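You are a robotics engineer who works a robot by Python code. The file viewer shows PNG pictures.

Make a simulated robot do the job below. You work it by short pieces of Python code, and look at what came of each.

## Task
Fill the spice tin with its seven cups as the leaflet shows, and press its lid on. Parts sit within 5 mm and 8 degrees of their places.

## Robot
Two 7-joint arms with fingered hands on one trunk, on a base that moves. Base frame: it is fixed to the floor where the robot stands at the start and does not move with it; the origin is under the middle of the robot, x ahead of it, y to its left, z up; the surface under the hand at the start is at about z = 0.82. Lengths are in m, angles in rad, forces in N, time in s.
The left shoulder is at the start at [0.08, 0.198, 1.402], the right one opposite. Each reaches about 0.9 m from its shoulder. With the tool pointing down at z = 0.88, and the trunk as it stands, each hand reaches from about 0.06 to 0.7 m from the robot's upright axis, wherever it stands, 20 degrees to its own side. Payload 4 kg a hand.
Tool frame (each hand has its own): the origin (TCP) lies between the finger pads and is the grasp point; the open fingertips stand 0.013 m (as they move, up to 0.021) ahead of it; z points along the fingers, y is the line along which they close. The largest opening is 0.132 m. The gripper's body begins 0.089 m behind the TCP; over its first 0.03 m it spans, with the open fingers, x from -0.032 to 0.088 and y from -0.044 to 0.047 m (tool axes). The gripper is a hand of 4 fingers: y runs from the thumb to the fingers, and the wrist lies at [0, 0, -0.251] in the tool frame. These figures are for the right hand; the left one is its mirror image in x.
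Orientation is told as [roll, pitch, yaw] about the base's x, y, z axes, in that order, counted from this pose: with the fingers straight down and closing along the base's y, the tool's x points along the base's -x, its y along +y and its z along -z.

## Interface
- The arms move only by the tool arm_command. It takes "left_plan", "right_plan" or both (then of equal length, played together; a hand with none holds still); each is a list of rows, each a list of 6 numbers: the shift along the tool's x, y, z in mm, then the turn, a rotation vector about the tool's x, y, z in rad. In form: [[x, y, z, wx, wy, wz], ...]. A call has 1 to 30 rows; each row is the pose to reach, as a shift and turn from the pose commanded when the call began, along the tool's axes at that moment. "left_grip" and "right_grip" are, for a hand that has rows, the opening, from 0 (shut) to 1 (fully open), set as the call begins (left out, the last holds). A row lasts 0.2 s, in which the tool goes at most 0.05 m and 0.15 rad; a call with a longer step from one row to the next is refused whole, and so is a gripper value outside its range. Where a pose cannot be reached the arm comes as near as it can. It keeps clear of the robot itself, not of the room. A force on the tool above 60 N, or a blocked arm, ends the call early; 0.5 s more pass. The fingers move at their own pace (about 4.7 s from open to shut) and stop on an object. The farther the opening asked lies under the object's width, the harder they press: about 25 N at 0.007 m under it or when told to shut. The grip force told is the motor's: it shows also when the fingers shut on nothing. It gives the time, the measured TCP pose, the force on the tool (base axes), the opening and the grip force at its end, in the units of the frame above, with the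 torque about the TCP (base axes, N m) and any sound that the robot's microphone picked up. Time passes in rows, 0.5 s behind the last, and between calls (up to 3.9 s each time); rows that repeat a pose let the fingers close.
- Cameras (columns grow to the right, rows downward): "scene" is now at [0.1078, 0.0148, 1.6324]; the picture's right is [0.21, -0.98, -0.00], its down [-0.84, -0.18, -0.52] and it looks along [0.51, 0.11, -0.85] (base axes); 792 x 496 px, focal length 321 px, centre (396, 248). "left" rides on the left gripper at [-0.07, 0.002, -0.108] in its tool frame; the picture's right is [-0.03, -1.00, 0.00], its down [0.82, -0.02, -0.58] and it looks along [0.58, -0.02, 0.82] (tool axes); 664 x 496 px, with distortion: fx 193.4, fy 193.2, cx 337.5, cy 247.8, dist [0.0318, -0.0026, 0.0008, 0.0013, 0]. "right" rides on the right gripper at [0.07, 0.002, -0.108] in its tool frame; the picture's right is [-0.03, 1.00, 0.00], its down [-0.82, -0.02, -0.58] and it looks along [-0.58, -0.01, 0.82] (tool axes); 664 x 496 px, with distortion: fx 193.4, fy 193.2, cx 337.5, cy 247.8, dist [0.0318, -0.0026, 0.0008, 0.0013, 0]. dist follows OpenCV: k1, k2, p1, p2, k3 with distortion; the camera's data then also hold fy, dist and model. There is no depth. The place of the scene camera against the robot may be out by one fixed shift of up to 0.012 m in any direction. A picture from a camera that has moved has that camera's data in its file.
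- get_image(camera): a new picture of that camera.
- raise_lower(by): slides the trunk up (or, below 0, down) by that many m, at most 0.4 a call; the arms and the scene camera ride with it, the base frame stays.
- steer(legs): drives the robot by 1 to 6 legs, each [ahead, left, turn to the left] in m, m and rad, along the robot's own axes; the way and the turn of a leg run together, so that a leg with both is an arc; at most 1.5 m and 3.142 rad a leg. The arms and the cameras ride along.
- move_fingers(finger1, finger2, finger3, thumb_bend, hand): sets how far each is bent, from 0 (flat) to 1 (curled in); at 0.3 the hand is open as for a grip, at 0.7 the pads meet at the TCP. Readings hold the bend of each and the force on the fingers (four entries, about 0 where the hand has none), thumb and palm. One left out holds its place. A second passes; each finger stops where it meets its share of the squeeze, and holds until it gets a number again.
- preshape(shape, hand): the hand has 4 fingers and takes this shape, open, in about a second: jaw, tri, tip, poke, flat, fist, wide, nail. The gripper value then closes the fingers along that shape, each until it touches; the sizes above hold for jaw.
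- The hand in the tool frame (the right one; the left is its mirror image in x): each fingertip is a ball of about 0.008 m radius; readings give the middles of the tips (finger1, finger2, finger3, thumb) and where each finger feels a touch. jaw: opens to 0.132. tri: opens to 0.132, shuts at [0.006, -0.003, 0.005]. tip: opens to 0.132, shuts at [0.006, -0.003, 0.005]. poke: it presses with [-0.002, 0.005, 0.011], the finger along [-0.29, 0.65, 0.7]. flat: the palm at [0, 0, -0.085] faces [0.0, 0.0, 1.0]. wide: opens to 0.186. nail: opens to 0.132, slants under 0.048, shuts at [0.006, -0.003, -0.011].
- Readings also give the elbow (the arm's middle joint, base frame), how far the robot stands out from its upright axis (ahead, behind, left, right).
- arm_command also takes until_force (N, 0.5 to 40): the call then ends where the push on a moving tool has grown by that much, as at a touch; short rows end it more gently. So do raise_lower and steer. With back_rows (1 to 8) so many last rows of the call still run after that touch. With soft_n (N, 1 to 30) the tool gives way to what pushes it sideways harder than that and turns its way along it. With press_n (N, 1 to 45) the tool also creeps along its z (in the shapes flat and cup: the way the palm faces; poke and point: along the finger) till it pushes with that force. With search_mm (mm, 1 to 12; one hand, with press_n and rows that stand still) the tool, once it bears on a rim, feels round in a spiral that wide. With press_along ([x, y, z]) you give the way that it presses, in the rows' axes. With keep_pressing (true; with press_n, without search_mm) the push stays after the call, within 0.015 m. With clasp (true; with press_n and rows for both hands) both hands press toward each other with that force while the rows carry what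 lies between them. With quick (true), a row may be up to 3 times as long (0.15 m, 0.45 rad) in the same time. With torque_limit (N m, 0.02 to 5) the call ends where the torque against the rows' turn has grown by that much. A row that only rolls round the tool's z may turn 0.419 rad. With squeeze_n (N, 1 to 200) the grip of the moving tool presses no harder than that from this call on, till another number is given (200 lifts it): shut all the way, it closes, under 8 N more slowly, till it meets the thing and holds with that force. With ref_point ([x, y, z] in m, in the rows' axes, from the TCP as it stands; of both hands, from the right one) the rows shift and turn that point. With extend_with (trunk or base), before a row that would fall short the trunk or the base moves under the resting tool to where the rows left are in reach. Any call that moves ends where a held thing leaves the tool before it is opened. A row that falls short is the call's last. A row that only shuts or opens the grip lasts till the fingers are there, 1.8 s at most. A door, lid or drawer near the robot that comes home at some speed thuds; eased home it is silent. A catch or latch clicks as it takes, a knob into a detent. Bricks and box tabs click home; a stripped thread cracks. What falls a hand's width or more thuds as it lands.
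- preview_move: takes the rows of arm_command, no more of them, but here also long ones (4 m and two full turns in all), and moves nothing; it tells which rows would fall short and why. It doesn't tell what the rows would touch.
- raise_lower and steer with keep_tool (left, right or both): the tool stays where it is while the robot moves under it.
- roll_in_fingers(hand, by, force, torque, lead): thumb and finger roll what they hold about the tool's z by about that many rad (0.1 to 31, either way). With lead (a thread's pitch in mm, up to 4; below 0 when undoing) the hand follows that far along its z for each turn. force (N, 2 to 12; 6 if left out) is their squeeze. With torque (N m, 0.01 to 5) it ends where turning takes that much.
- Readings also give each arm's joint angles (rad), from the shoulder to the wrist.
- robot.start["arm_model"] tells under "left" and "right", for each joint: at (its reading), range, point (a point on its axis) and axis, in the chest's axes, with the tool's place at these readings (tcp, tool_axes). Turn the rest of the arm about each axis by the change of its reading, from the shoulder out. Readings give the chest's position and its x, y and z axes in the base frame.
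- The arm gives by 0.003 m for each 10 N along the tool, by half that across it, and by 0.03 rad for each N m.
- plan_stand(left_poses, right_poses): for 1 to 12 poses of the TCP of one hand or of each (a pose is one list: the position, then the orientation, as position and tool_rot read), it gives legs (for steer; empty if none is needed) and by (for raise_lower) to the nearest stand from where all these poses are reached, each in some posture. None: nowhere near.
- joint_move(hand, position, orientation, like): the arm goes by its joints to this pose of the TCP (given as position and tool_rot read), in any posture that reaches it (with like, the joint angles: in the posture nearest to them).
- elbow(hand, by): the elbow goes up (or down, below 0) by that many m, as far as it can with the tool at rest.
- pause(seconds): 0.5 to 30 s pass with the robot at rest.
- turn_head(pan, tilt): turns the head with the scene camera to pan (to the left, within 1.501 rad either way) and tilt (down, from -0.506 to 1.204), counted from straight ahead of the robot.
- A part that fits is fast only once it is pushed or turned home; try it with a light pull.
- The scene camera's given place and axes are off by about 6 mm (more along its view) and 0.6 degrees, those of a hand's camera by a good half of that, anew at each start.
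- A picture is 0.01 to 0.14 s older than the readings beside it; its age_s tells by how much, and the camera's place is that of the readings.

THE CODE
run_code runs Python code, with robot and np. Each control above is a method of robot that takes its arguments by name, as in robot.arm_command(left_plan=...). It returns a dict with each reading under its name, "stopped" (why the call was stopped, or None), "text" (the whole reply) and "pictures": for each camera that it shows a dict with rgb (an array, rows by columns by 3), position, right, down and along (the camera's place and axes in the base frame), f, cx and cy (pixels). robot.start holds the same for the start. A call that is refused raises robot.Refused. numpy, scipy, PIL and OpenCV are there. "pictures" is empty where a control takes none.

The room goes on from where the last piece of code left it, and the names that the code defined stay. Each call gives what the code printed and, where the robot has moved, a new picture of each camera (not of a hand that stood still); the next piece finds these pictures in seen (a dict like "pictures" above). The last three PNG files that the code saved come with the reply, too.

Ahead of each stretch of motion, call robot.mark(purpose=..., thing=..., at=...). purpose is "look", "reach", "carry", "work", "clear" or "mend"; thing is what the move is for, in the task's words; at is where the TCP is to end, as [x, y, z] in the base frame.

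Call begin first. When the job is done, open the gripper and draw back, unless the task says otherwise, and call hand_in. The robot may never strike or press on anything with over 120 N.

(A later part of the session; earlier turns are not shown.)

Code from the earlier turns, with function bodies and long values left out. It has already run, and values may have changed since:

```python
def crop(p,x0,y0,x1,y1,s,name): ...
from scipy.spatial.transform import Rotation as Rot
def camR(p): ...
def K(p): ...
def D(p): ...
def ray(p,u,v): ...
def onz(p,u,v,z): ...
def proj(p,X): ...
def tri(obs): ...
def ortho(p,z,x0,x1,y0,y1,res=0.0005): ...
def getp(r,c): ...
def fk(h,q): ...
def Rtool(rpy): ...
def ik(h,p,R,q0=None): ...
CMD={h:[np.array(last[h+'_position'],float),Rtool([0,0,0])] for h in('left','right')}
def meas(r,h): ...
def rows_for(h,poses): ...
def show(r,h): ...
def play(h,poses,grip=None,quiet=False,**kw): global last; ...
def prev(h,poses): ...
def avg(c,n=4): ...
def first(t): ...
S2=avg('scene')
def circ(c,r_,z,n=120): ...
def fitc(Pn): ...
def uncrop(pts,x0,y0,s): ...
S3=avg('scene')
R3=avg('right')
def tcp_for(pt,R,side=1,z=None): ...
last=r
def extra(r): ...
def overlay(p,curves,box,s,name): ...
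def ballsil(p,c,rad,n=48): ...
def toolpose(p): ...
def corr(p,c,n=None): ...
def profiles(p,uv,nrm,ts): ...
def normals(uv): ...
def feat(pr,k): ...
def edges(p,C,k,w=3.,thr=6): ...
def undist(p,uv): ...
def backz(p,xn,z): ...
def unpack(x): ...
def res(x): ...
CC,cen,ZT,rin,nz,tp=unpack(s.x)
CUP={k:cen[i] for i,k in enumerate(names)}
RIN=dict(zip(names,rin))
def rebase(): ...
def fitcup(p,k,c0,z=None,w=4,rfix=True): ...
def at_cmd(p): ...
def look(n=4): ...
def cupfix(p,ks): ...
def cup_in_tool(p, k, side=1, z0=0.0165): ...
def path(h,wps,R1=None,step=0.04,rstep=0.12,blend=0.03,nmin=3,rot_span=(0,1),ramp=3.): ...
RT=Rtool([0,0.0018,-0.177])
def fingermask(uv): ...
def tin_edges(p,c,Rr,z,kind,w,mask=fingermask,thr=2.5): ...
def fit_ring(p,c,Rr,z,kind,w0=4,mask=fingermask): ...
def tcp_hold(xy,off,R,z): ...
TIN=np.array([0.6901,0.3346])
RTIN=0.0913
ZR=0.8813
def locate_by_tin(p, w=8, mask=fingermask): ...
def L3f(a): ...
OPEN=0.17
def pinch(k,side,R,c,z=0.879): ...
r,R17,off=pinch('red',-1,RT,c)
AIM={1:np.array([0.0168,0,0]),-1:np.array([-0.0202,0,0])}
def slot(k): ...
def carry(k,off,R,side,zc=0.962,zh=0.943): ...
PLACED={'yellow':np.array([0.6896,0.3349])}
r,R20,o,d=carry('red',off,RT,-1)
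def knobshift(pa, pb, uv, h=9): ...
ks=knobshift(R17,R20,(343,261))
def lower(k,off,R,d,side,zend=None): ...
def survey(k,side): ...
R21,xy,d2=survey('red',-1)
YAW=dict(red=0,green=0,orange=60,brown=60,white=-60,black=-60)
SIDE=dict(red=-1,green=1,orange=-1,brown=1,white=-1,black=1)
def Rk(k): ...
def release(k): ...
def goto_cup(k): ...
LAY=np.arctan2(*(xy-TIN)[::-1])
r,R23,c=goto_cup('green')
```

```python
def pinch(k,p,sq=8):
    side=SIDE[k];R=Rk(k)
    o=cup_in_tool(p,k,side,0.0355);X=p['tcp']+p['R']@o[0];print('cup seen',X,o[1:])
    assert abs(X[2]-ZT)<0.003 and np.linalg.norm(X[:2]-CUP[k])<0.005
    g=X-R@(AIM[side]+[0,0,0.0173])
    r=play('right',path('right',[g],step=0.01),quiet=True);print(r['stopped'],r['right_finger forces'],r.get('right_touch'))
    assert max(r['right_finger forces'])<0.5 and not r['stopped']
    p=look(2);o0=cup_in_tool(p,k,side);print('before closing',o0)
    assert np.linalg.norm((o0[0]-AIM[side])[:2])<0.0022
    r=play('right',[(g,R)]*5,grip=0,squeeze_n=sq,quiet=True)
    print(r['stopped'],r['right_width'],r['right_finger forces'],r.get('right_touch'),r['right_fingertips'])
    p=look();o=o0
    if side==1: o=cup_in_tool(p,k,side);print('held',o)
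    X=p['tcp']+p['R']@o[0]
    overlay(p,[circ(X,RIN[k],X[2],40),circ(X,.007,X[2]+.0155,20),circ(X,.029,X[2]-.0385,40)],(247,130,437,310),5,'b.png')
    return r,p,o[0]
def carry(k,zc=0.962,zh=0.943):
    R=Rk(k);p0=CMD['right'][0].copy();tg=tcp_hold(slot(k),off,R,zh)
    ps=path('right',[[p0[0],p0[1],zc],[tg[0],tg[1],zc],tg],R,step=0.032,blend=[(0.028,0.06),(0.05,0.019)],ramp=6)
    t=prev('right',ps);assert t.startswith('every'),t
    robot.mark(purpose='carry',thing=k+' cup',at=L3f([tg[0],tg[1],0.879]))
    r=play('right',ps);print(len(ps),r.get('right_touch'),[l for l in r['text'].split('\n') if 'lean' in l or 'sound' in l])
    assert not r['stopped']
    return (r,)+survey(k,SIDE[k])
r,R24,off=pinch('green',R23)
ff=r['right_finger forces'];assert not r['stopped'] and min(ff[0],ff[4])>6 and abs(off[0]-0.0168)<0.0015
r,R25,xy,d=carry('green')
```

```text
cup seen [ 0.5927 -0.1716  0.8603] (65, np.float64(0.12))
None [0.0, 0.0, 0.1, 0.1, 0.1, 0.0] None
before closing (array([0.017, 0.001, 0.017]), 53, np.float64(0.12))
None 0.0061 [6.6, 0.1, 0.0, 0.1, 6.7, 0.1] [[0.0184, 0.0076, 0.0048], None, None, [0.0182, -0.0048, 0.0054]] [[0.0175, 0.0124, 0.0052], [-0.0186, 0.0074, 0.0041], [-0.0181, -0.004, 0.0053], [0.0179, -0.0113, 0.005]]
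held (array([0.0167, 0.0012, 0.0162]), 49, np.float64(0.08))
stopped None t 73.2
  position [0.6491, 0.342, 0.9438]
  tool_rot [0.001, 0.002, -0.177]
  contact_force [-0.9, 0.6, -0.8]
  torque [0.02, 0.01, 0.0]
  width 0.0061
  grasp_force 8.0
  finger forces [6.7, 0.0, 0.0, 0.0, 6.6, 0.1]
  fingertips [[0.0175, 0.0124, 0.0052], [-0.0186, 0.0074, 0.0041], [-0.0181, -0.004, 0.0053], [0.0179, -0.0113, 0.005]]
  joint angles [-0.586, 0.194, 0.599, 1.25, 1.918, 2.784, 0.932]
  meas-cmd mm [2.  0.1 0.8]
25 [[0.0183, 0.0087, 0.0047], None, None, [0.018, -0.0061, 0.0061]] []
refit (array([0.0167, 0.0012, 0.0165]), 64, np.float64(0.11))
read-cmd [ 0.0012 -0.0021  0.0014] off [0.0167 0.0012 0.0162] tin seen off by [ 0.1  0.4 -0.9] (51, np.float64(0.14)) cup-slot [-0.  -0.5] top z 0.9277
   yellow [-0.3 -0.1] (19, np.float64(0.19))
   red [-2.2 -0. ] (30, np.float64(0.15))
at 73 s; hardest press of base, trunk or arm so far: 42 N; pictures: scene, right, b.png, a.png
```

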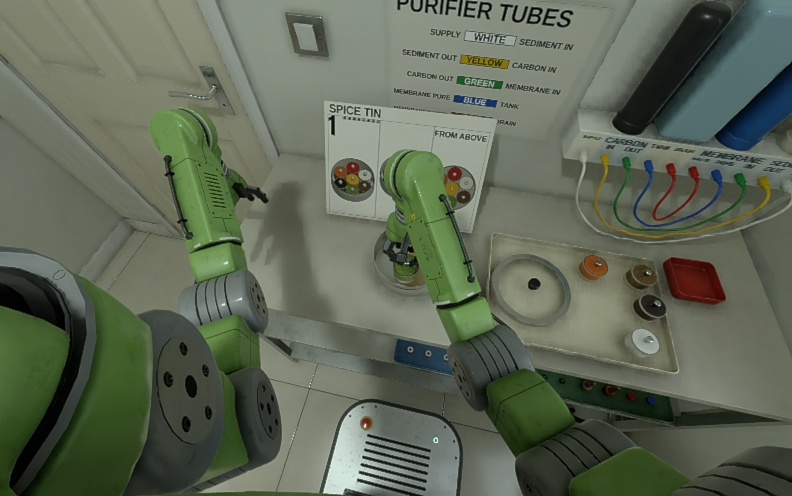

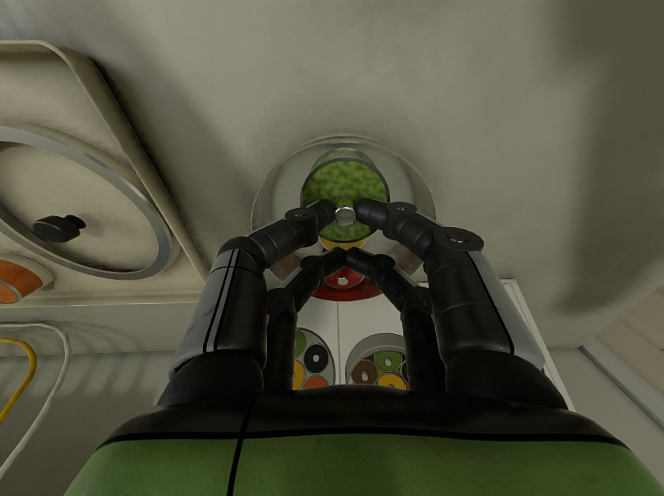

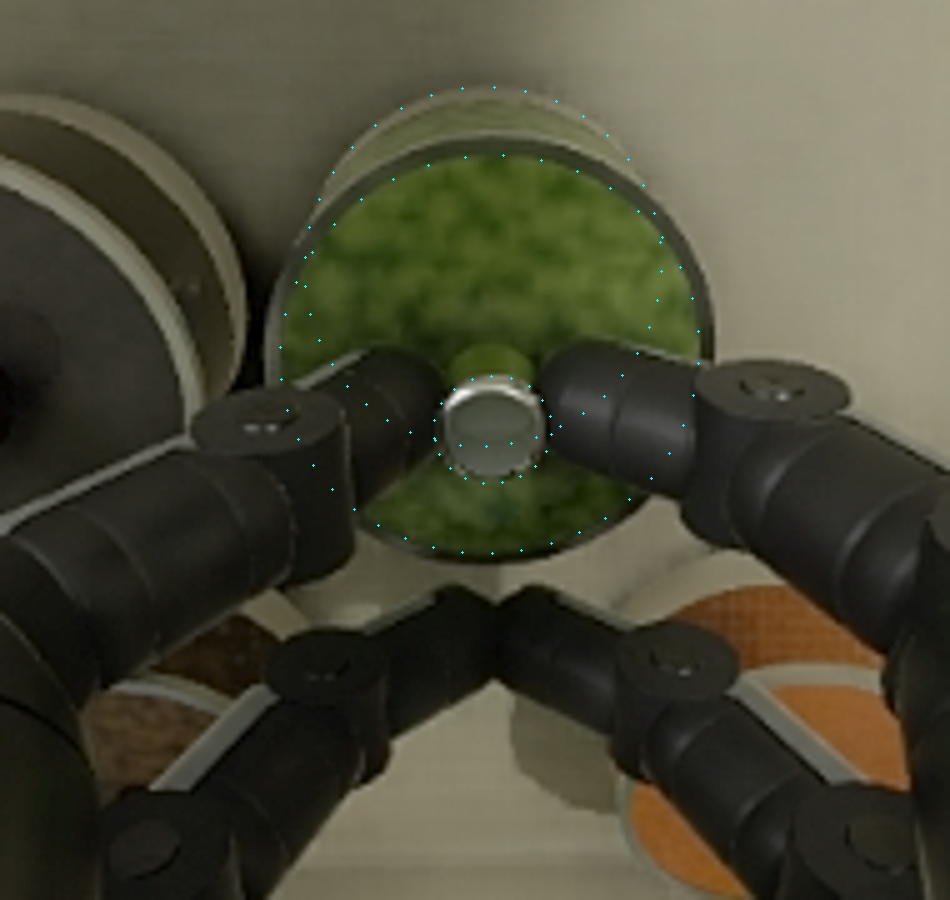

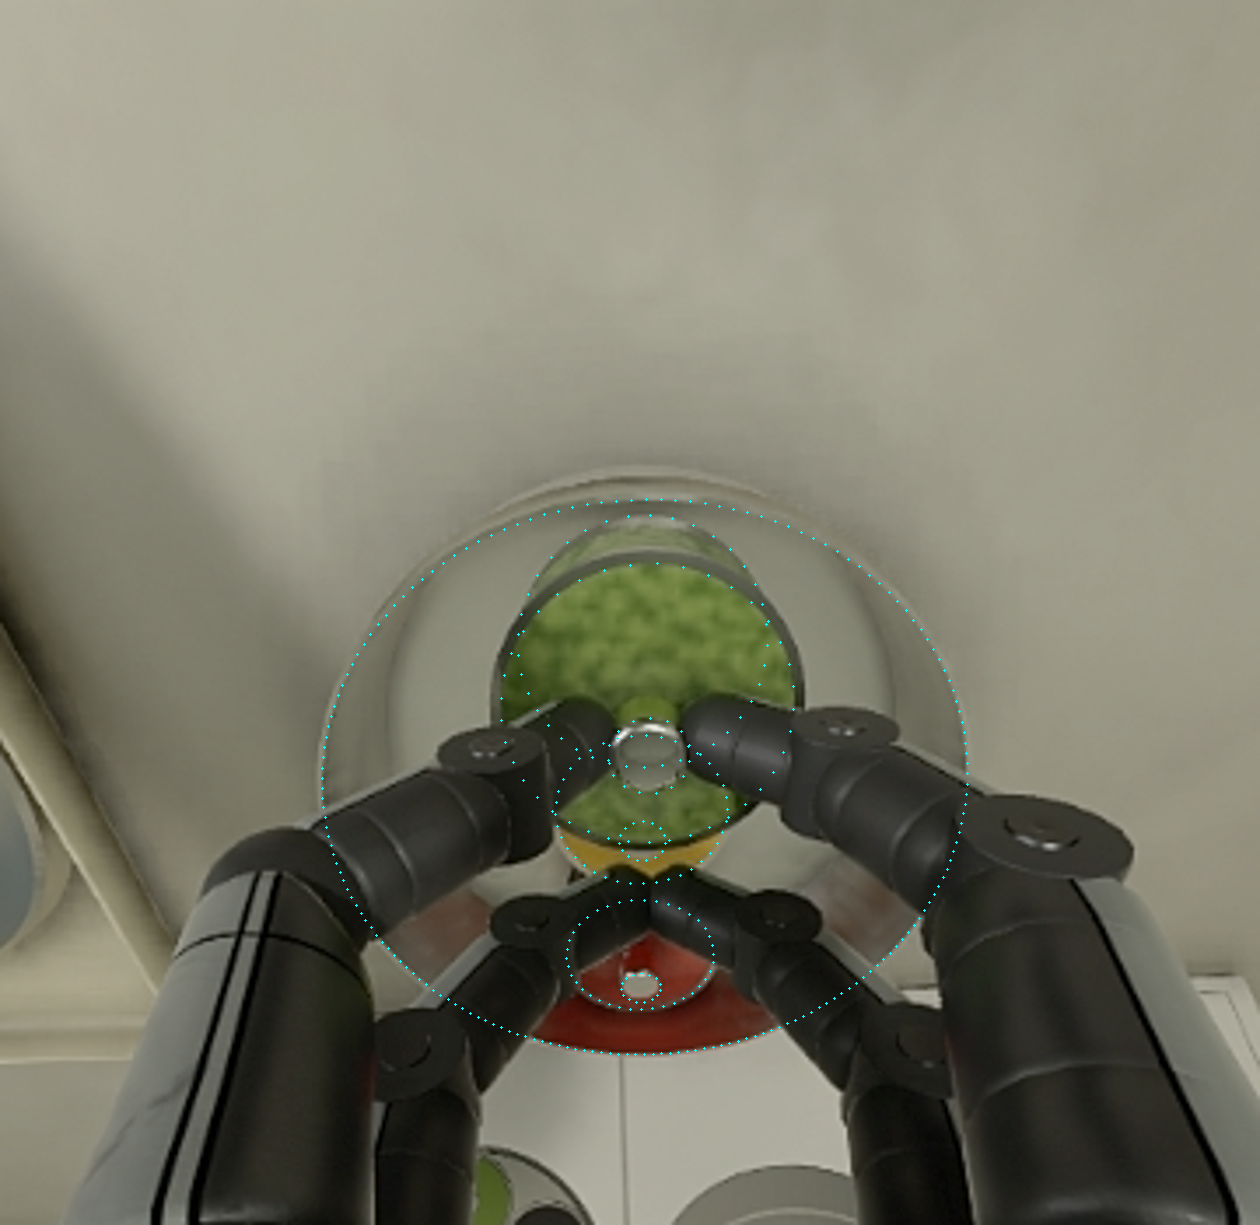

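```python
def lower(k,d,zend=None,xy=None):
    R=Rk(k);z=(ZT+off[2]+0.7*d[2]-0.0002) if zend is None else zend
    tg=tcp_hold((slot(k) if xy is None else xy)+d[:2],off,R,z);p0=CMD['right'][0].copy()
    n=int(np.ceil((p0[2]-0.003-z)/0.0048))+1
    zs=np.linspace(p0[2]-0.003,z,n)
    r=play('right',[(np.r_[tg[:2],q],R) for q in zs],until_force=2.5);print(n,r.get('right_touch'))
    if r['stopped']:
        CMD['right'][0][2]=max(z,r['right_position'][2]-0.0008)
    out=(r,)+survey(k,SIDE[k])
    if r['stopped']: CMD['right'][0][2]-=out[3][2]
    return out
off=np.array([0.0167,0.0012,0.0164])
r,R26,xy,d2=lower('green',d)
```

```text
stopped None t 76.6
  position [0.6471, 0.3424, 0.8778]
  tool_rot [0.001, 0.004, -0.177]
  contact_force [-0.1, 0.1, 0.2]
  torque [-0.01, 0.03, -0.02]
  width 0.006
  grasp_force 8.0
  finger forces [6.9, 0.0, 0.0, 0.0, 6.7, 0.0]
  fingertips [[0.0175, 0.0124, 0.0052], [-0.0186, 0.0074, 0.0041], [-0.0181, -0.004, 0.0053], [0.0179, -0.0113, 0.005]]
  joint angles [-0.588, 0.243, 0.361, 1.292, 2.21, 2.433, 1.225]
  meas-cmd mm [-0.   0.1  0.7]
15 [[0.0178, 0.0078, 0.0056], None, None, [0.0178, -0.0061, 0.0053]]
refit (array([0.0165, 0.0014, 0.0165]), 37, np.float64(0.17))
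read-cmd [ 0.     -0.      0.0017] off [0.0167 0.0012 0.0164] tin seen off by [ 0.8  0.2 -0.5] (35, np.float64(0.1)) cup-slot [-0.8  0.2] top z 0.8612
   yellow [-0.5 -0.1] (29, np.float64(0.2))
   red [-1.7 -0.1] (60, np.float64(0.2))
at 77 s; hardest press of base, trunk or arm so far: 42 N; pictures: scene, right, a.png
```

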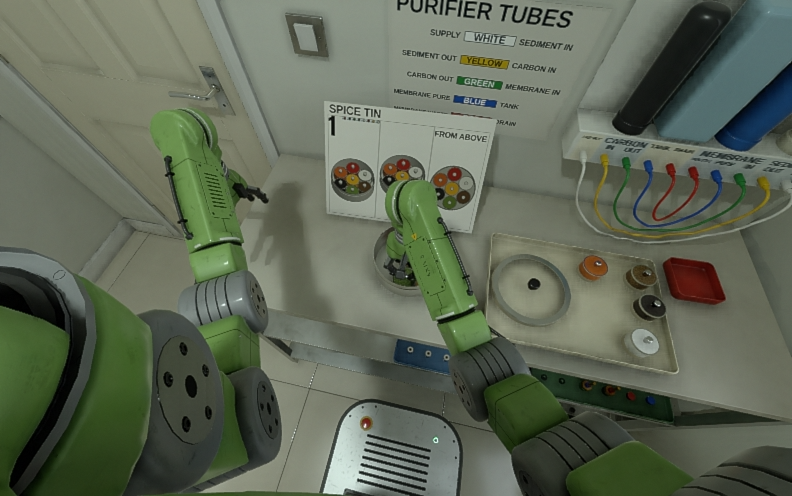

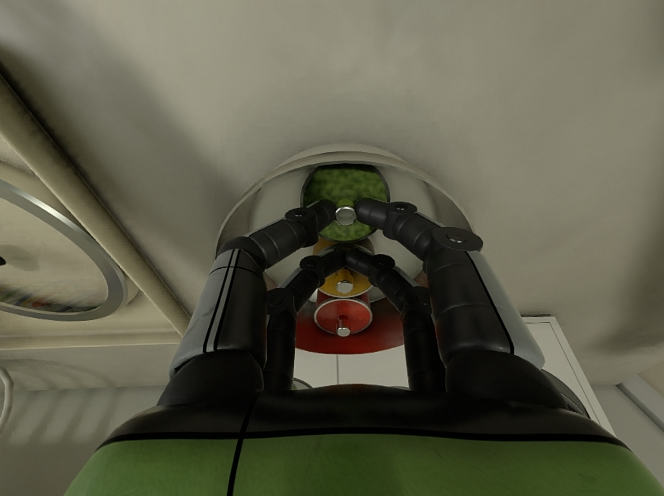

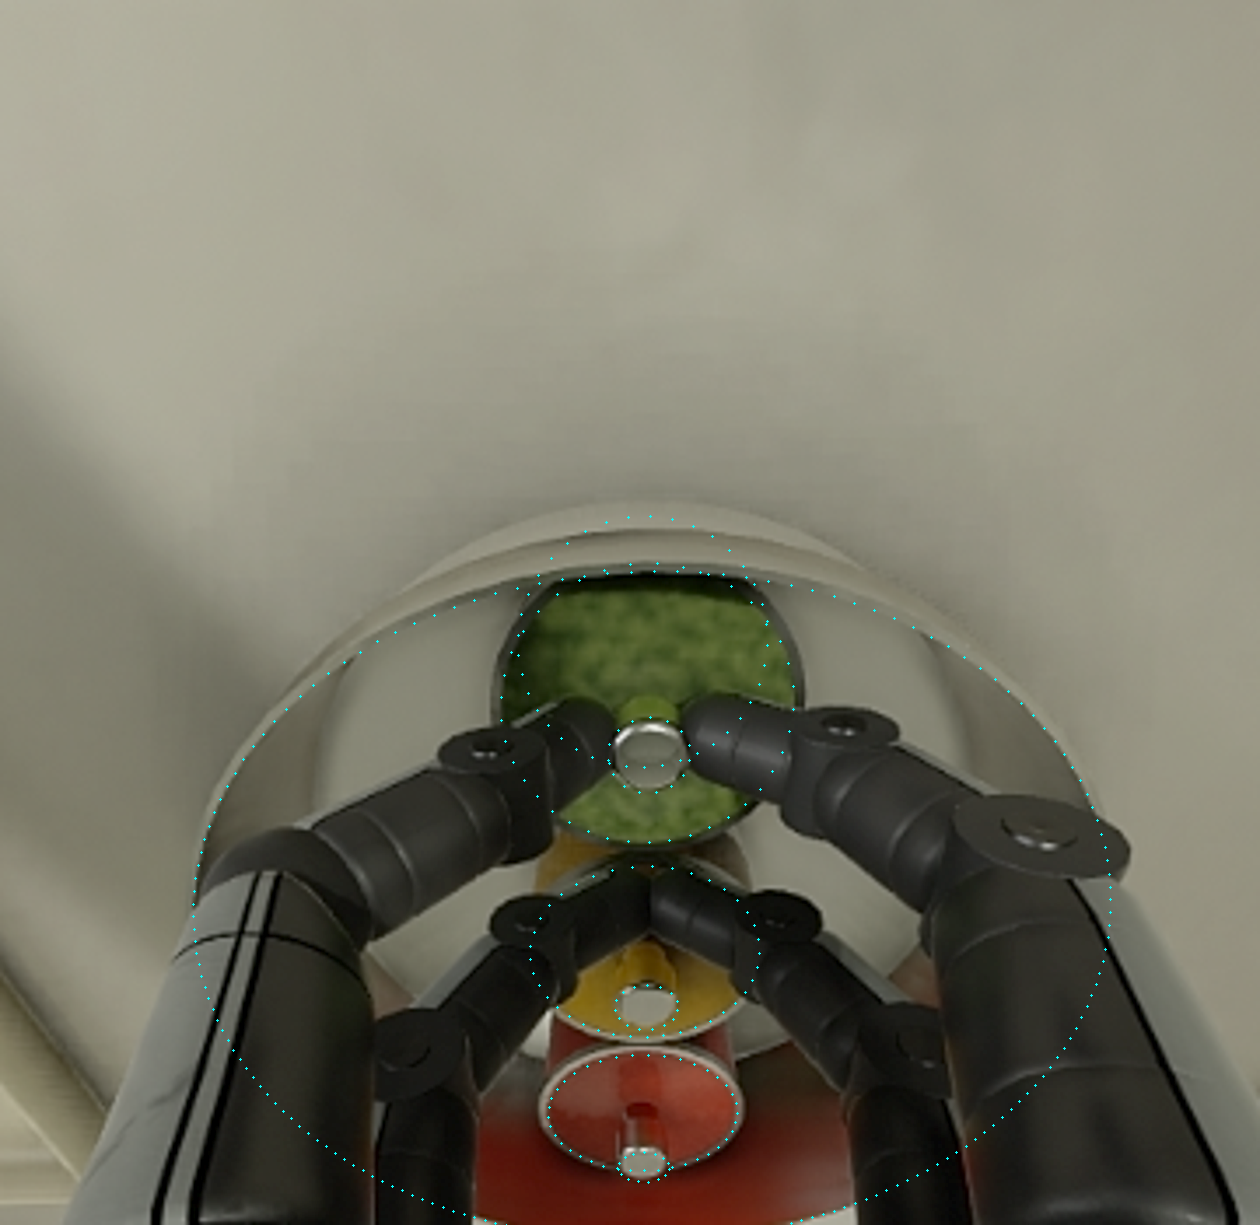

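```python
PLACED['green']=xy
overlay(S2,[],(460,80,700,260),5,'a.png')
overlay(R3,[],(240,270,440,400),6,'b.png')
overlay(S3,[],(550,120,792,300),5,'c.png')
print(tri([(S2,555,219),(R3,322,297),(S3,645,252)]))
print('yellow plug',tri([(S2,629,170),(S3,742,198)]),tri([(S2,497,135),(S3,594,177)]))
print('panel corners',tri([(S2,468,131),(S3,556,170)]),tri([(S2,471,105),(S3,566,146)]))
```

```text
(array([ 0.7185, -0.2706,  0.9117]), [np.float64(0.03418449504146989), np.float64(0.03558019128897646), np.float64(0.010193112407743028)])
yellow plug (array([ 0.7994, -0.4338,  1.0502]), [np.float64(0.0011002574544240252), np.float64(0.001100257454424219)]) (array([ 0.853 , -0.1032,  1.0561]), [np.float64(0.0008263531762575709), np.float64(0.0008263531762575502)])
panel corners (array([ 0.8934, -0.0293,  1.0305]), [np.float64(0.0037979506291888876), np.float64(0.0037979506291889262)]) (array([ 0.8963, -0.0214,  1.1077]), [np.float64(0.002235091761641192), np.float64(0.002235091761641459)])
at 77 s; hardest press of base, trunk or arm so far: 42 N; pictures: a.png, b.png, c.png
```

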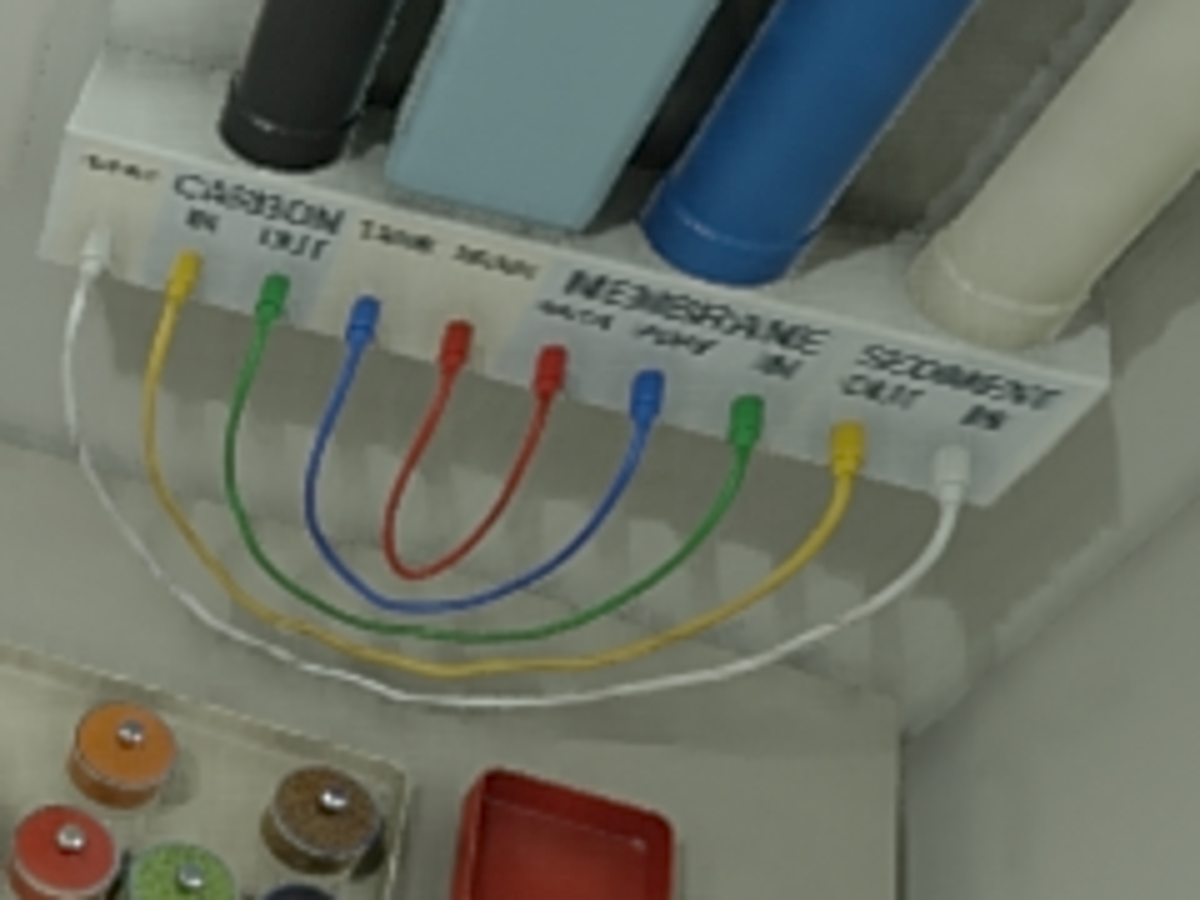

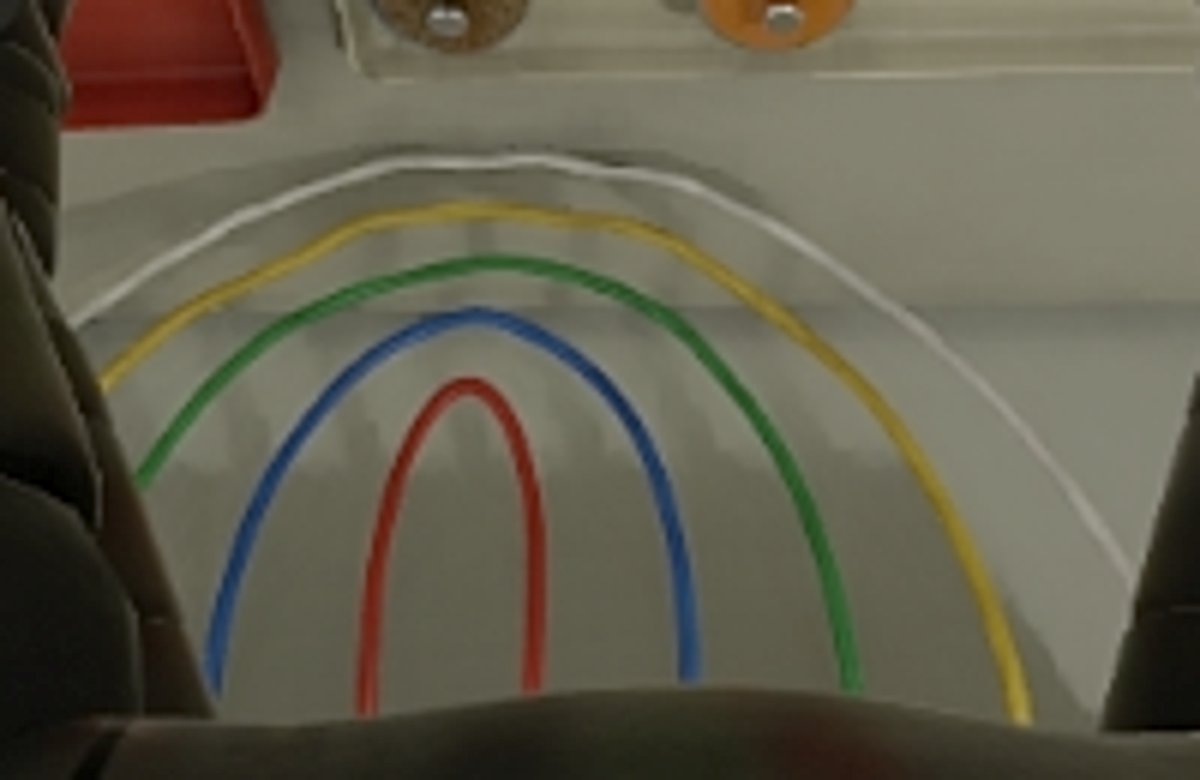

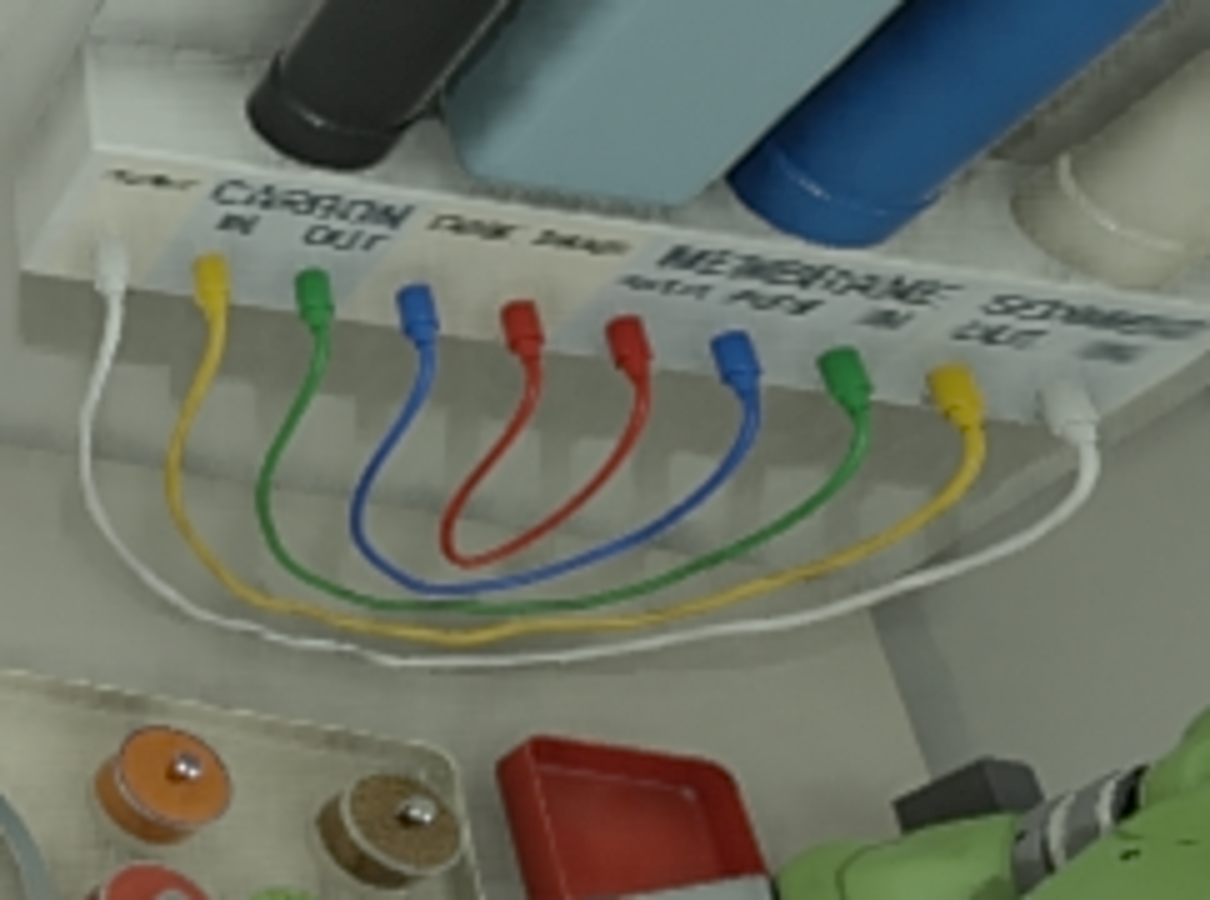

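```python
R27=release('green')
r,R28,c=goto_cup('orange')
```

```text
None 0.0232 [0.1, 0.0, 0.0, 0.0, 0.0, 0.0] [[0.0184, 0.0187, 0.0044], [-0.0181, 0.0188, 0.0052], [-0.0183, -0.0185, 0.0043], [0.0183, -0.0188, 0.005]]
stopped None t 82.5
  position [0.6709, -0.1495, 0.8996]
  tool_rot [-0.002, 0.002, 0.871]
  contact_force [-0.2, 0.3, -0.1]
  torque [0.04, 0.01, -0.03]
  width 0.0229
  grasp_force 0.0
  finger forces [0.1, 0.1, 0.0, 0.0, 0.1, 0.0]
  fingertips [[0.0184, 0.0187, 0.0044], [-0.0181, 0.0188, 0.0052], [-0.0183, -0.0185, 0.0043], [0.0183, -0.0188, 0.005]]
  joint angles [0.415, 0.449, 0.574, 0.703, 2.4, 2.138, -0.634]
  meas-cmd mm [ 1.5 -1.4  2.6]
[]
[ 0.0023 -0.0014  0.0032]
   orange [-3.2  1.9] -0.59 62 0.14
at 83 s; hardest press of base, trunk or arm so far: 42 N; pictures: scene, right, a.png, b.png
```

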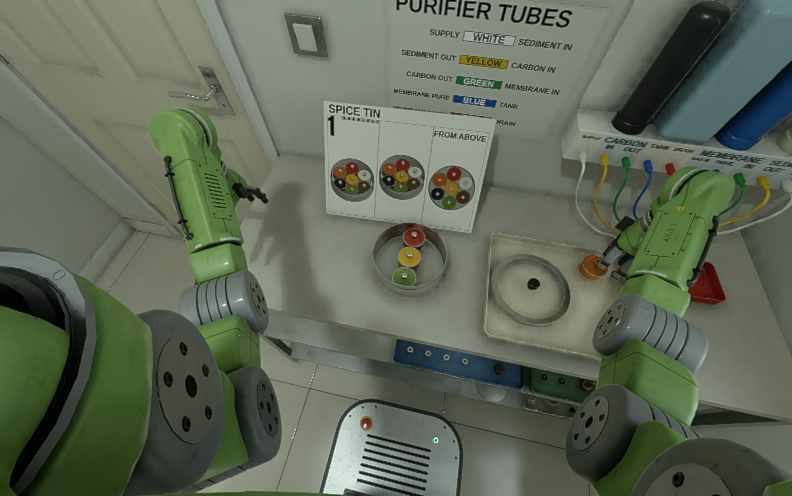

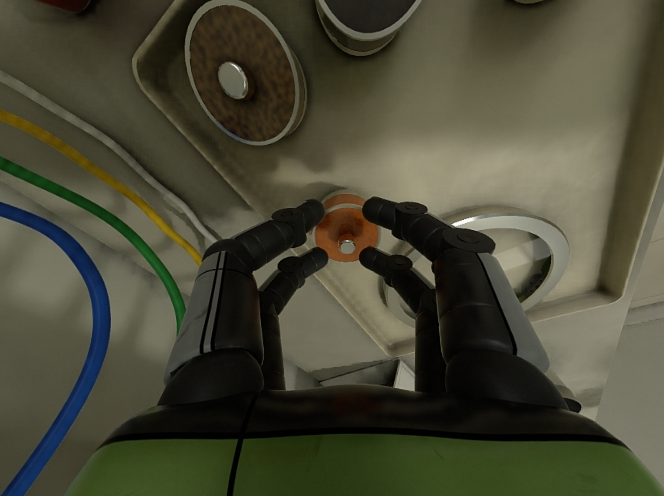

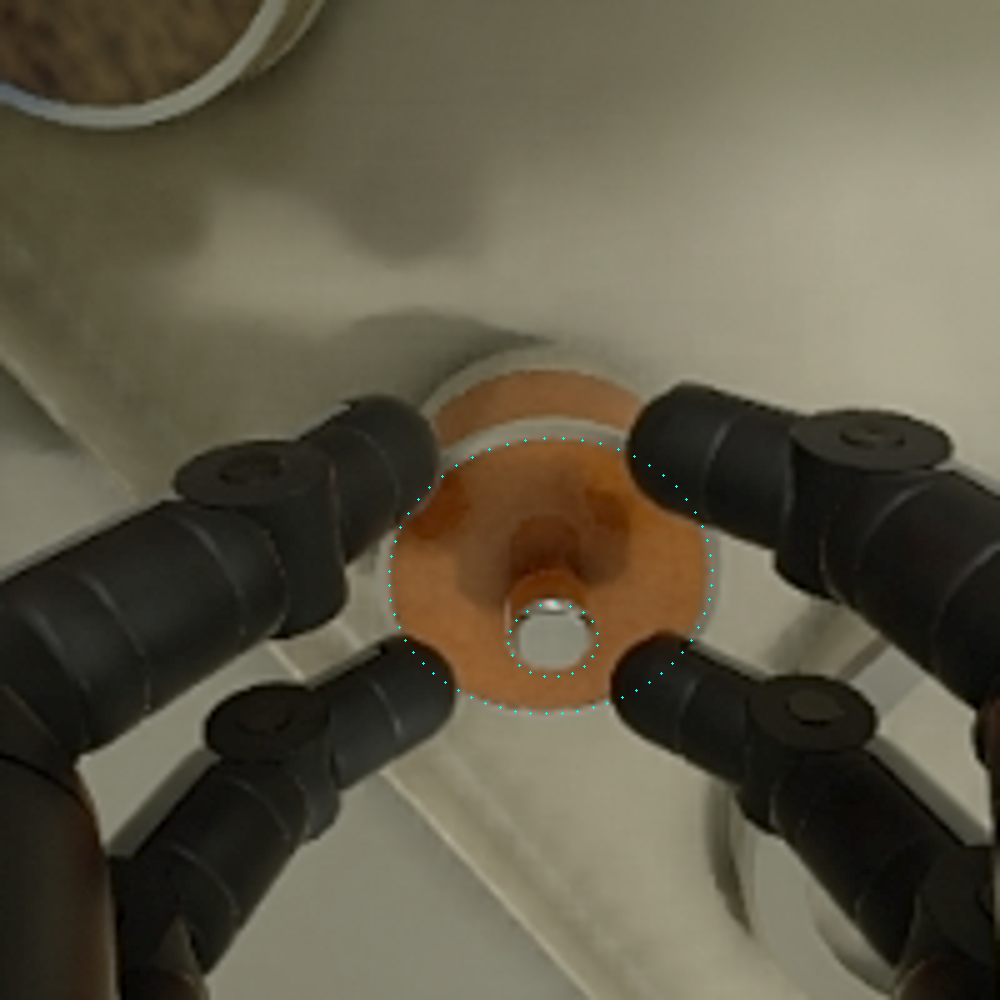

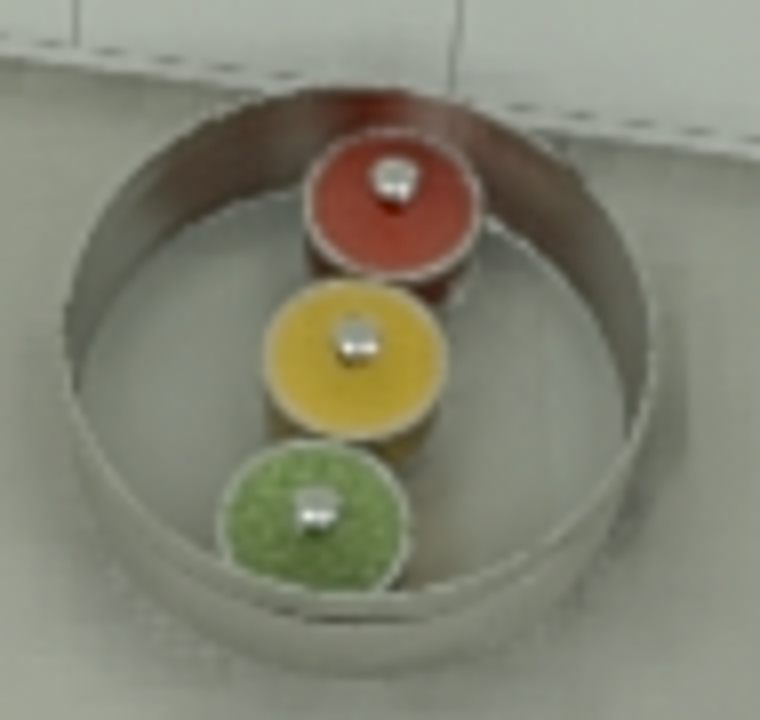

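```python
def pinch(k,p):
    global last
    side=SIDE[k];R=Rk(k)
    o=cup_in_tool(p,k,side,0.0365);X=p['tcp']+p['R']@o[0];print('cup seen',X,o[1:])
    assert abs(X[2]-ZT)<0.0045 and np.linalg.norm(X[:2]-CUP[k])<0.007 and o[1]>40
    CMD['right'][0][2]+=ZT-X[2];X[2]=ZT
    g=X-R@(AIM[side]+[0,0,0.0175])
    r=play('right',path('right',[g+[0,0,.011],g],step=0.009,blend=0.007),quiet=True,squeeze_n=8 if side==1 else 18);print(r['stopped'],r['right_finger forces'],r.get('right_touch'))
    assert max(r['right_finger forces'])<0.5 and not r['stopped']
    p=look(2);o0=cup_in_tool(p,k,side);print('before closing',o0)
    assert np.linalg.norm((o0[0]-AIM[side])[:2])<0.0022
    if side==1: r=play('right',[(g,R)]*5,grip=0,quiet=True)
    else: r=last=robot.move_fingers(finger2=0.76,finger3=0.76,hand='right')
    print(r['stopped'],r['right_width'],r['right_finger forces'],r.get('right_touch'),r['right_fingertips'])
    p=look();o=cup_in_tool(p,k,side);print('held',o)
    X=p['tcp']+p['R']@o[0]
    overlay(p,[circ(X,RIN[k],X[2],40),circ(X,.007,X[2]+.0155,20),circ(X,.029,X[2]-.0385,40)],(247,130,437,310),5,'b.png')
    return r,p,o[0]
r,R29,off=pinch('orange',R28)
```

```text
cup seen [ 0.6806 -0.1298  0.8588] (59, np.float64(0.12))
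None [0.1, 0.1, 0.0, 0.0, 0.1, 0.1] None
before closing (array([-0.0197, -0.0011,  0.0171]), 51, np.float64(0.09))
None 0.0233 [0.0, 5.8, 5.6, 0.0, 0.1, 0.0] [None, [-0.0191, 0.0073, 0.0026], [-0.0178, -0.0064, 0.0031], None] [[0.0184, 0.0187, 0.0044], [-0.0185, 0.0116, 0.0029], [-0.0183, -0.0127, 0.0031], [0.0183, -0.0188, 0.005]]
held (array([-0.0198,  0.0002,  0.016 ]), 56, np.float64(0.13))
at 85 s; hardest press of base, trunk or arm so far: 42 N; pictures: scene, right, b.png
```

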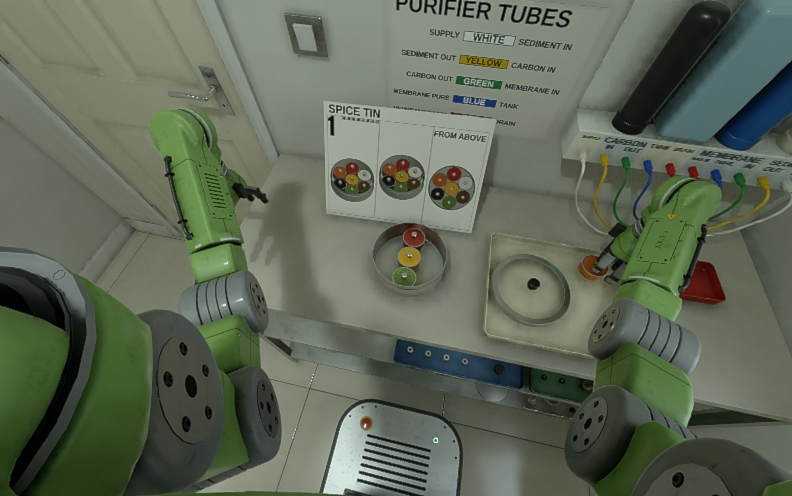

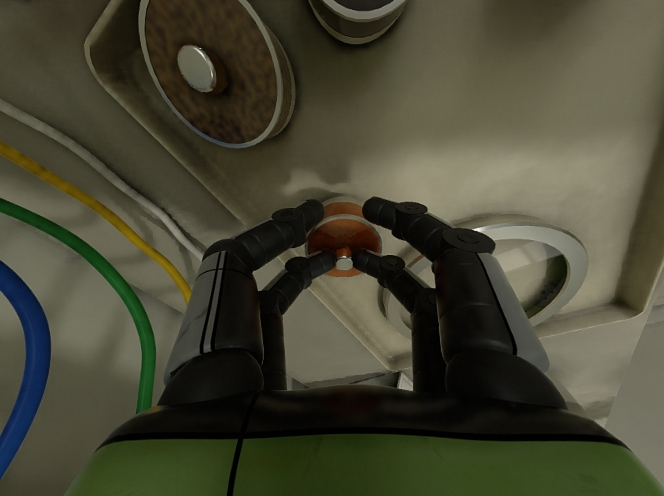

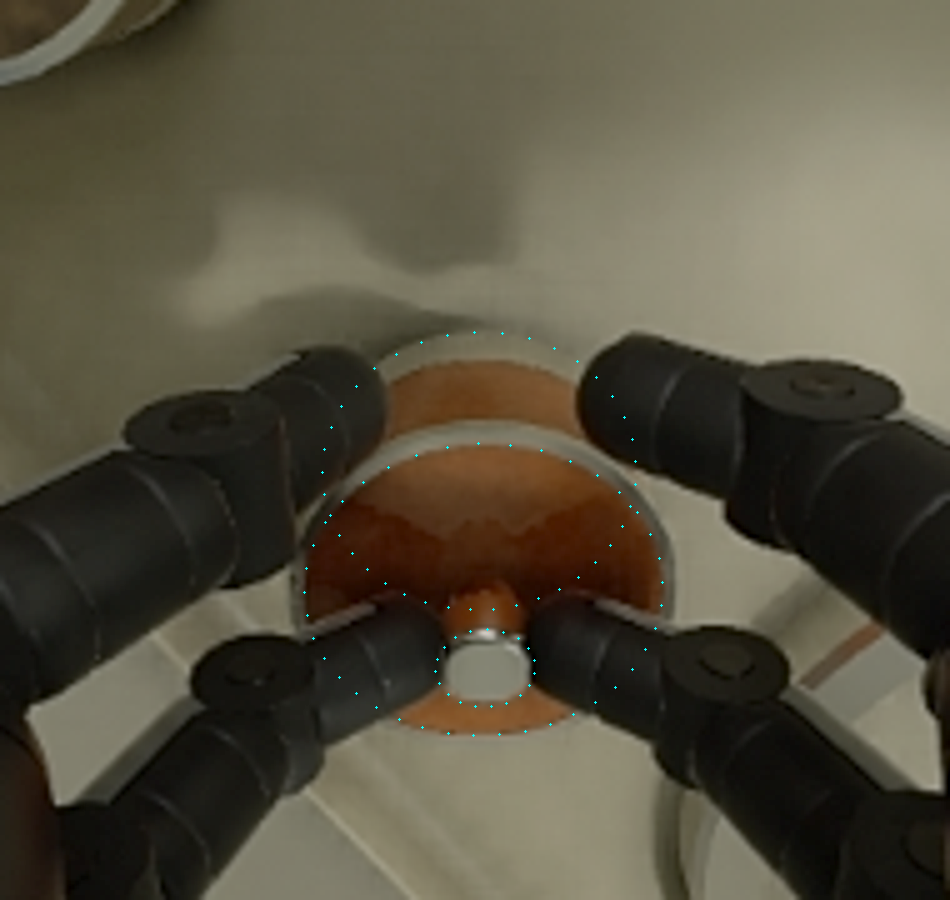

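```python
def survey(k,side):
    p=look()
    try: print('refit',cup_in_tool(p,k,side))
    except Exception as e: print('no refit')
    X=p['tcp']+p['R']@off;t=locate_by_tin(p);d=t[0]-np.r_[TIN,ZR]
    print('read-cmd',p['read']-p['tcp'],'off',off,'tin seen off by',(d*1000).round(1),t[1:],'cup-slot',((X[:2]-d[:2]-slot(k))*1000).round(1),'top z',round(X[2]-d[2],4))
    cur=[circ(t[0],RTIN,t[0][2],180),circ(X,.0273,X[2],40),circ(X,.007,X[2]+.0155,16),circ(X,.029,X[2]-.0385,40)]
    for j,c in PLACED.items():
        try: f=fitcup(p,j,c+d[:2],ZT+d[2],w=2.5);print('  ',j,((f[0][:2]-d[:2]-c)*1000).round(1),f[1:],'dist to held',round(np.linalg.norm(f[0][:2]-X[:2])*1000,1))
        except Exception as e: print('  ',j,'not seen')
        cur.append(circ(c+d[:2],.0273,ZT+d[2],40));cur.append(circ(c+d[:2],.007,ZT+d[2]+.0155,16))
    print('   held to tin centre',round(np.linalg.norm(X[:2]-t[0][:2])*1000,1))
    overlay(p,cur,(160,0,520,350),3.5,'a.png')
    return p,X[:2]-d[:2],d
r,R30,xy,d=carry('orange')
```

```text
stopped None t 90.5
  position [0.718, 0.3654, 0.9413]
  tool_rot [-0.002, 0.004, 0.871]
  contact_force [0.5, -0.3, -1.6]
  torque [-0.05, -0.01, 0.0]
  width 0.0233
  grasp_force 5.4
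  finger forces [0.1, 5.6, 5.7, 0.0, 0.0, 0.1]
  fingertips [[0.0184, 0.0187, 0.0044], [-0.0185, 0.0116, 0.0029], [-0.0183, -0.0127, 0.0031], [0.0183, -0.0188, 0.005]]
  joint angles [-0.576, 0.482, 0.501, 0.894, 2.227, 2.4, 0.188]
  meas-cmd mm [ 0.9  0.4 -1.7]
25 [None, [-0.0188, 0.0068, 0.0032], [-0.0177, -0.0072, 0.0021], None] []
refit (array([-0.02  ,  0.0004,  0.0162]), 50, np.float64(0.17))
read-cmd [ 0.0011 -0.0005 -0.0009] off [-0.0198  0.0002  0.016 ] tin seen off by [-0.6  0.8  2. ] (84, np.float64(0.11)) cup-slot [ 0.6 -0.8] top z 0.9249
   yellow [ 0.3 -0.1] (91, np.float64(0.07)) dist to held 60.1
   red [-1.1 -0.1] (69, np.float64(0.13)) dist to held 59.5
   green [ 0.3 -0. ] (73, np.float64(0.14)) dist to held 105.3
   held to tin centre 60.2
at 91 s; hardest press of base, trunk or arm so far: 42 N; pictures: scene, right, a.png
```

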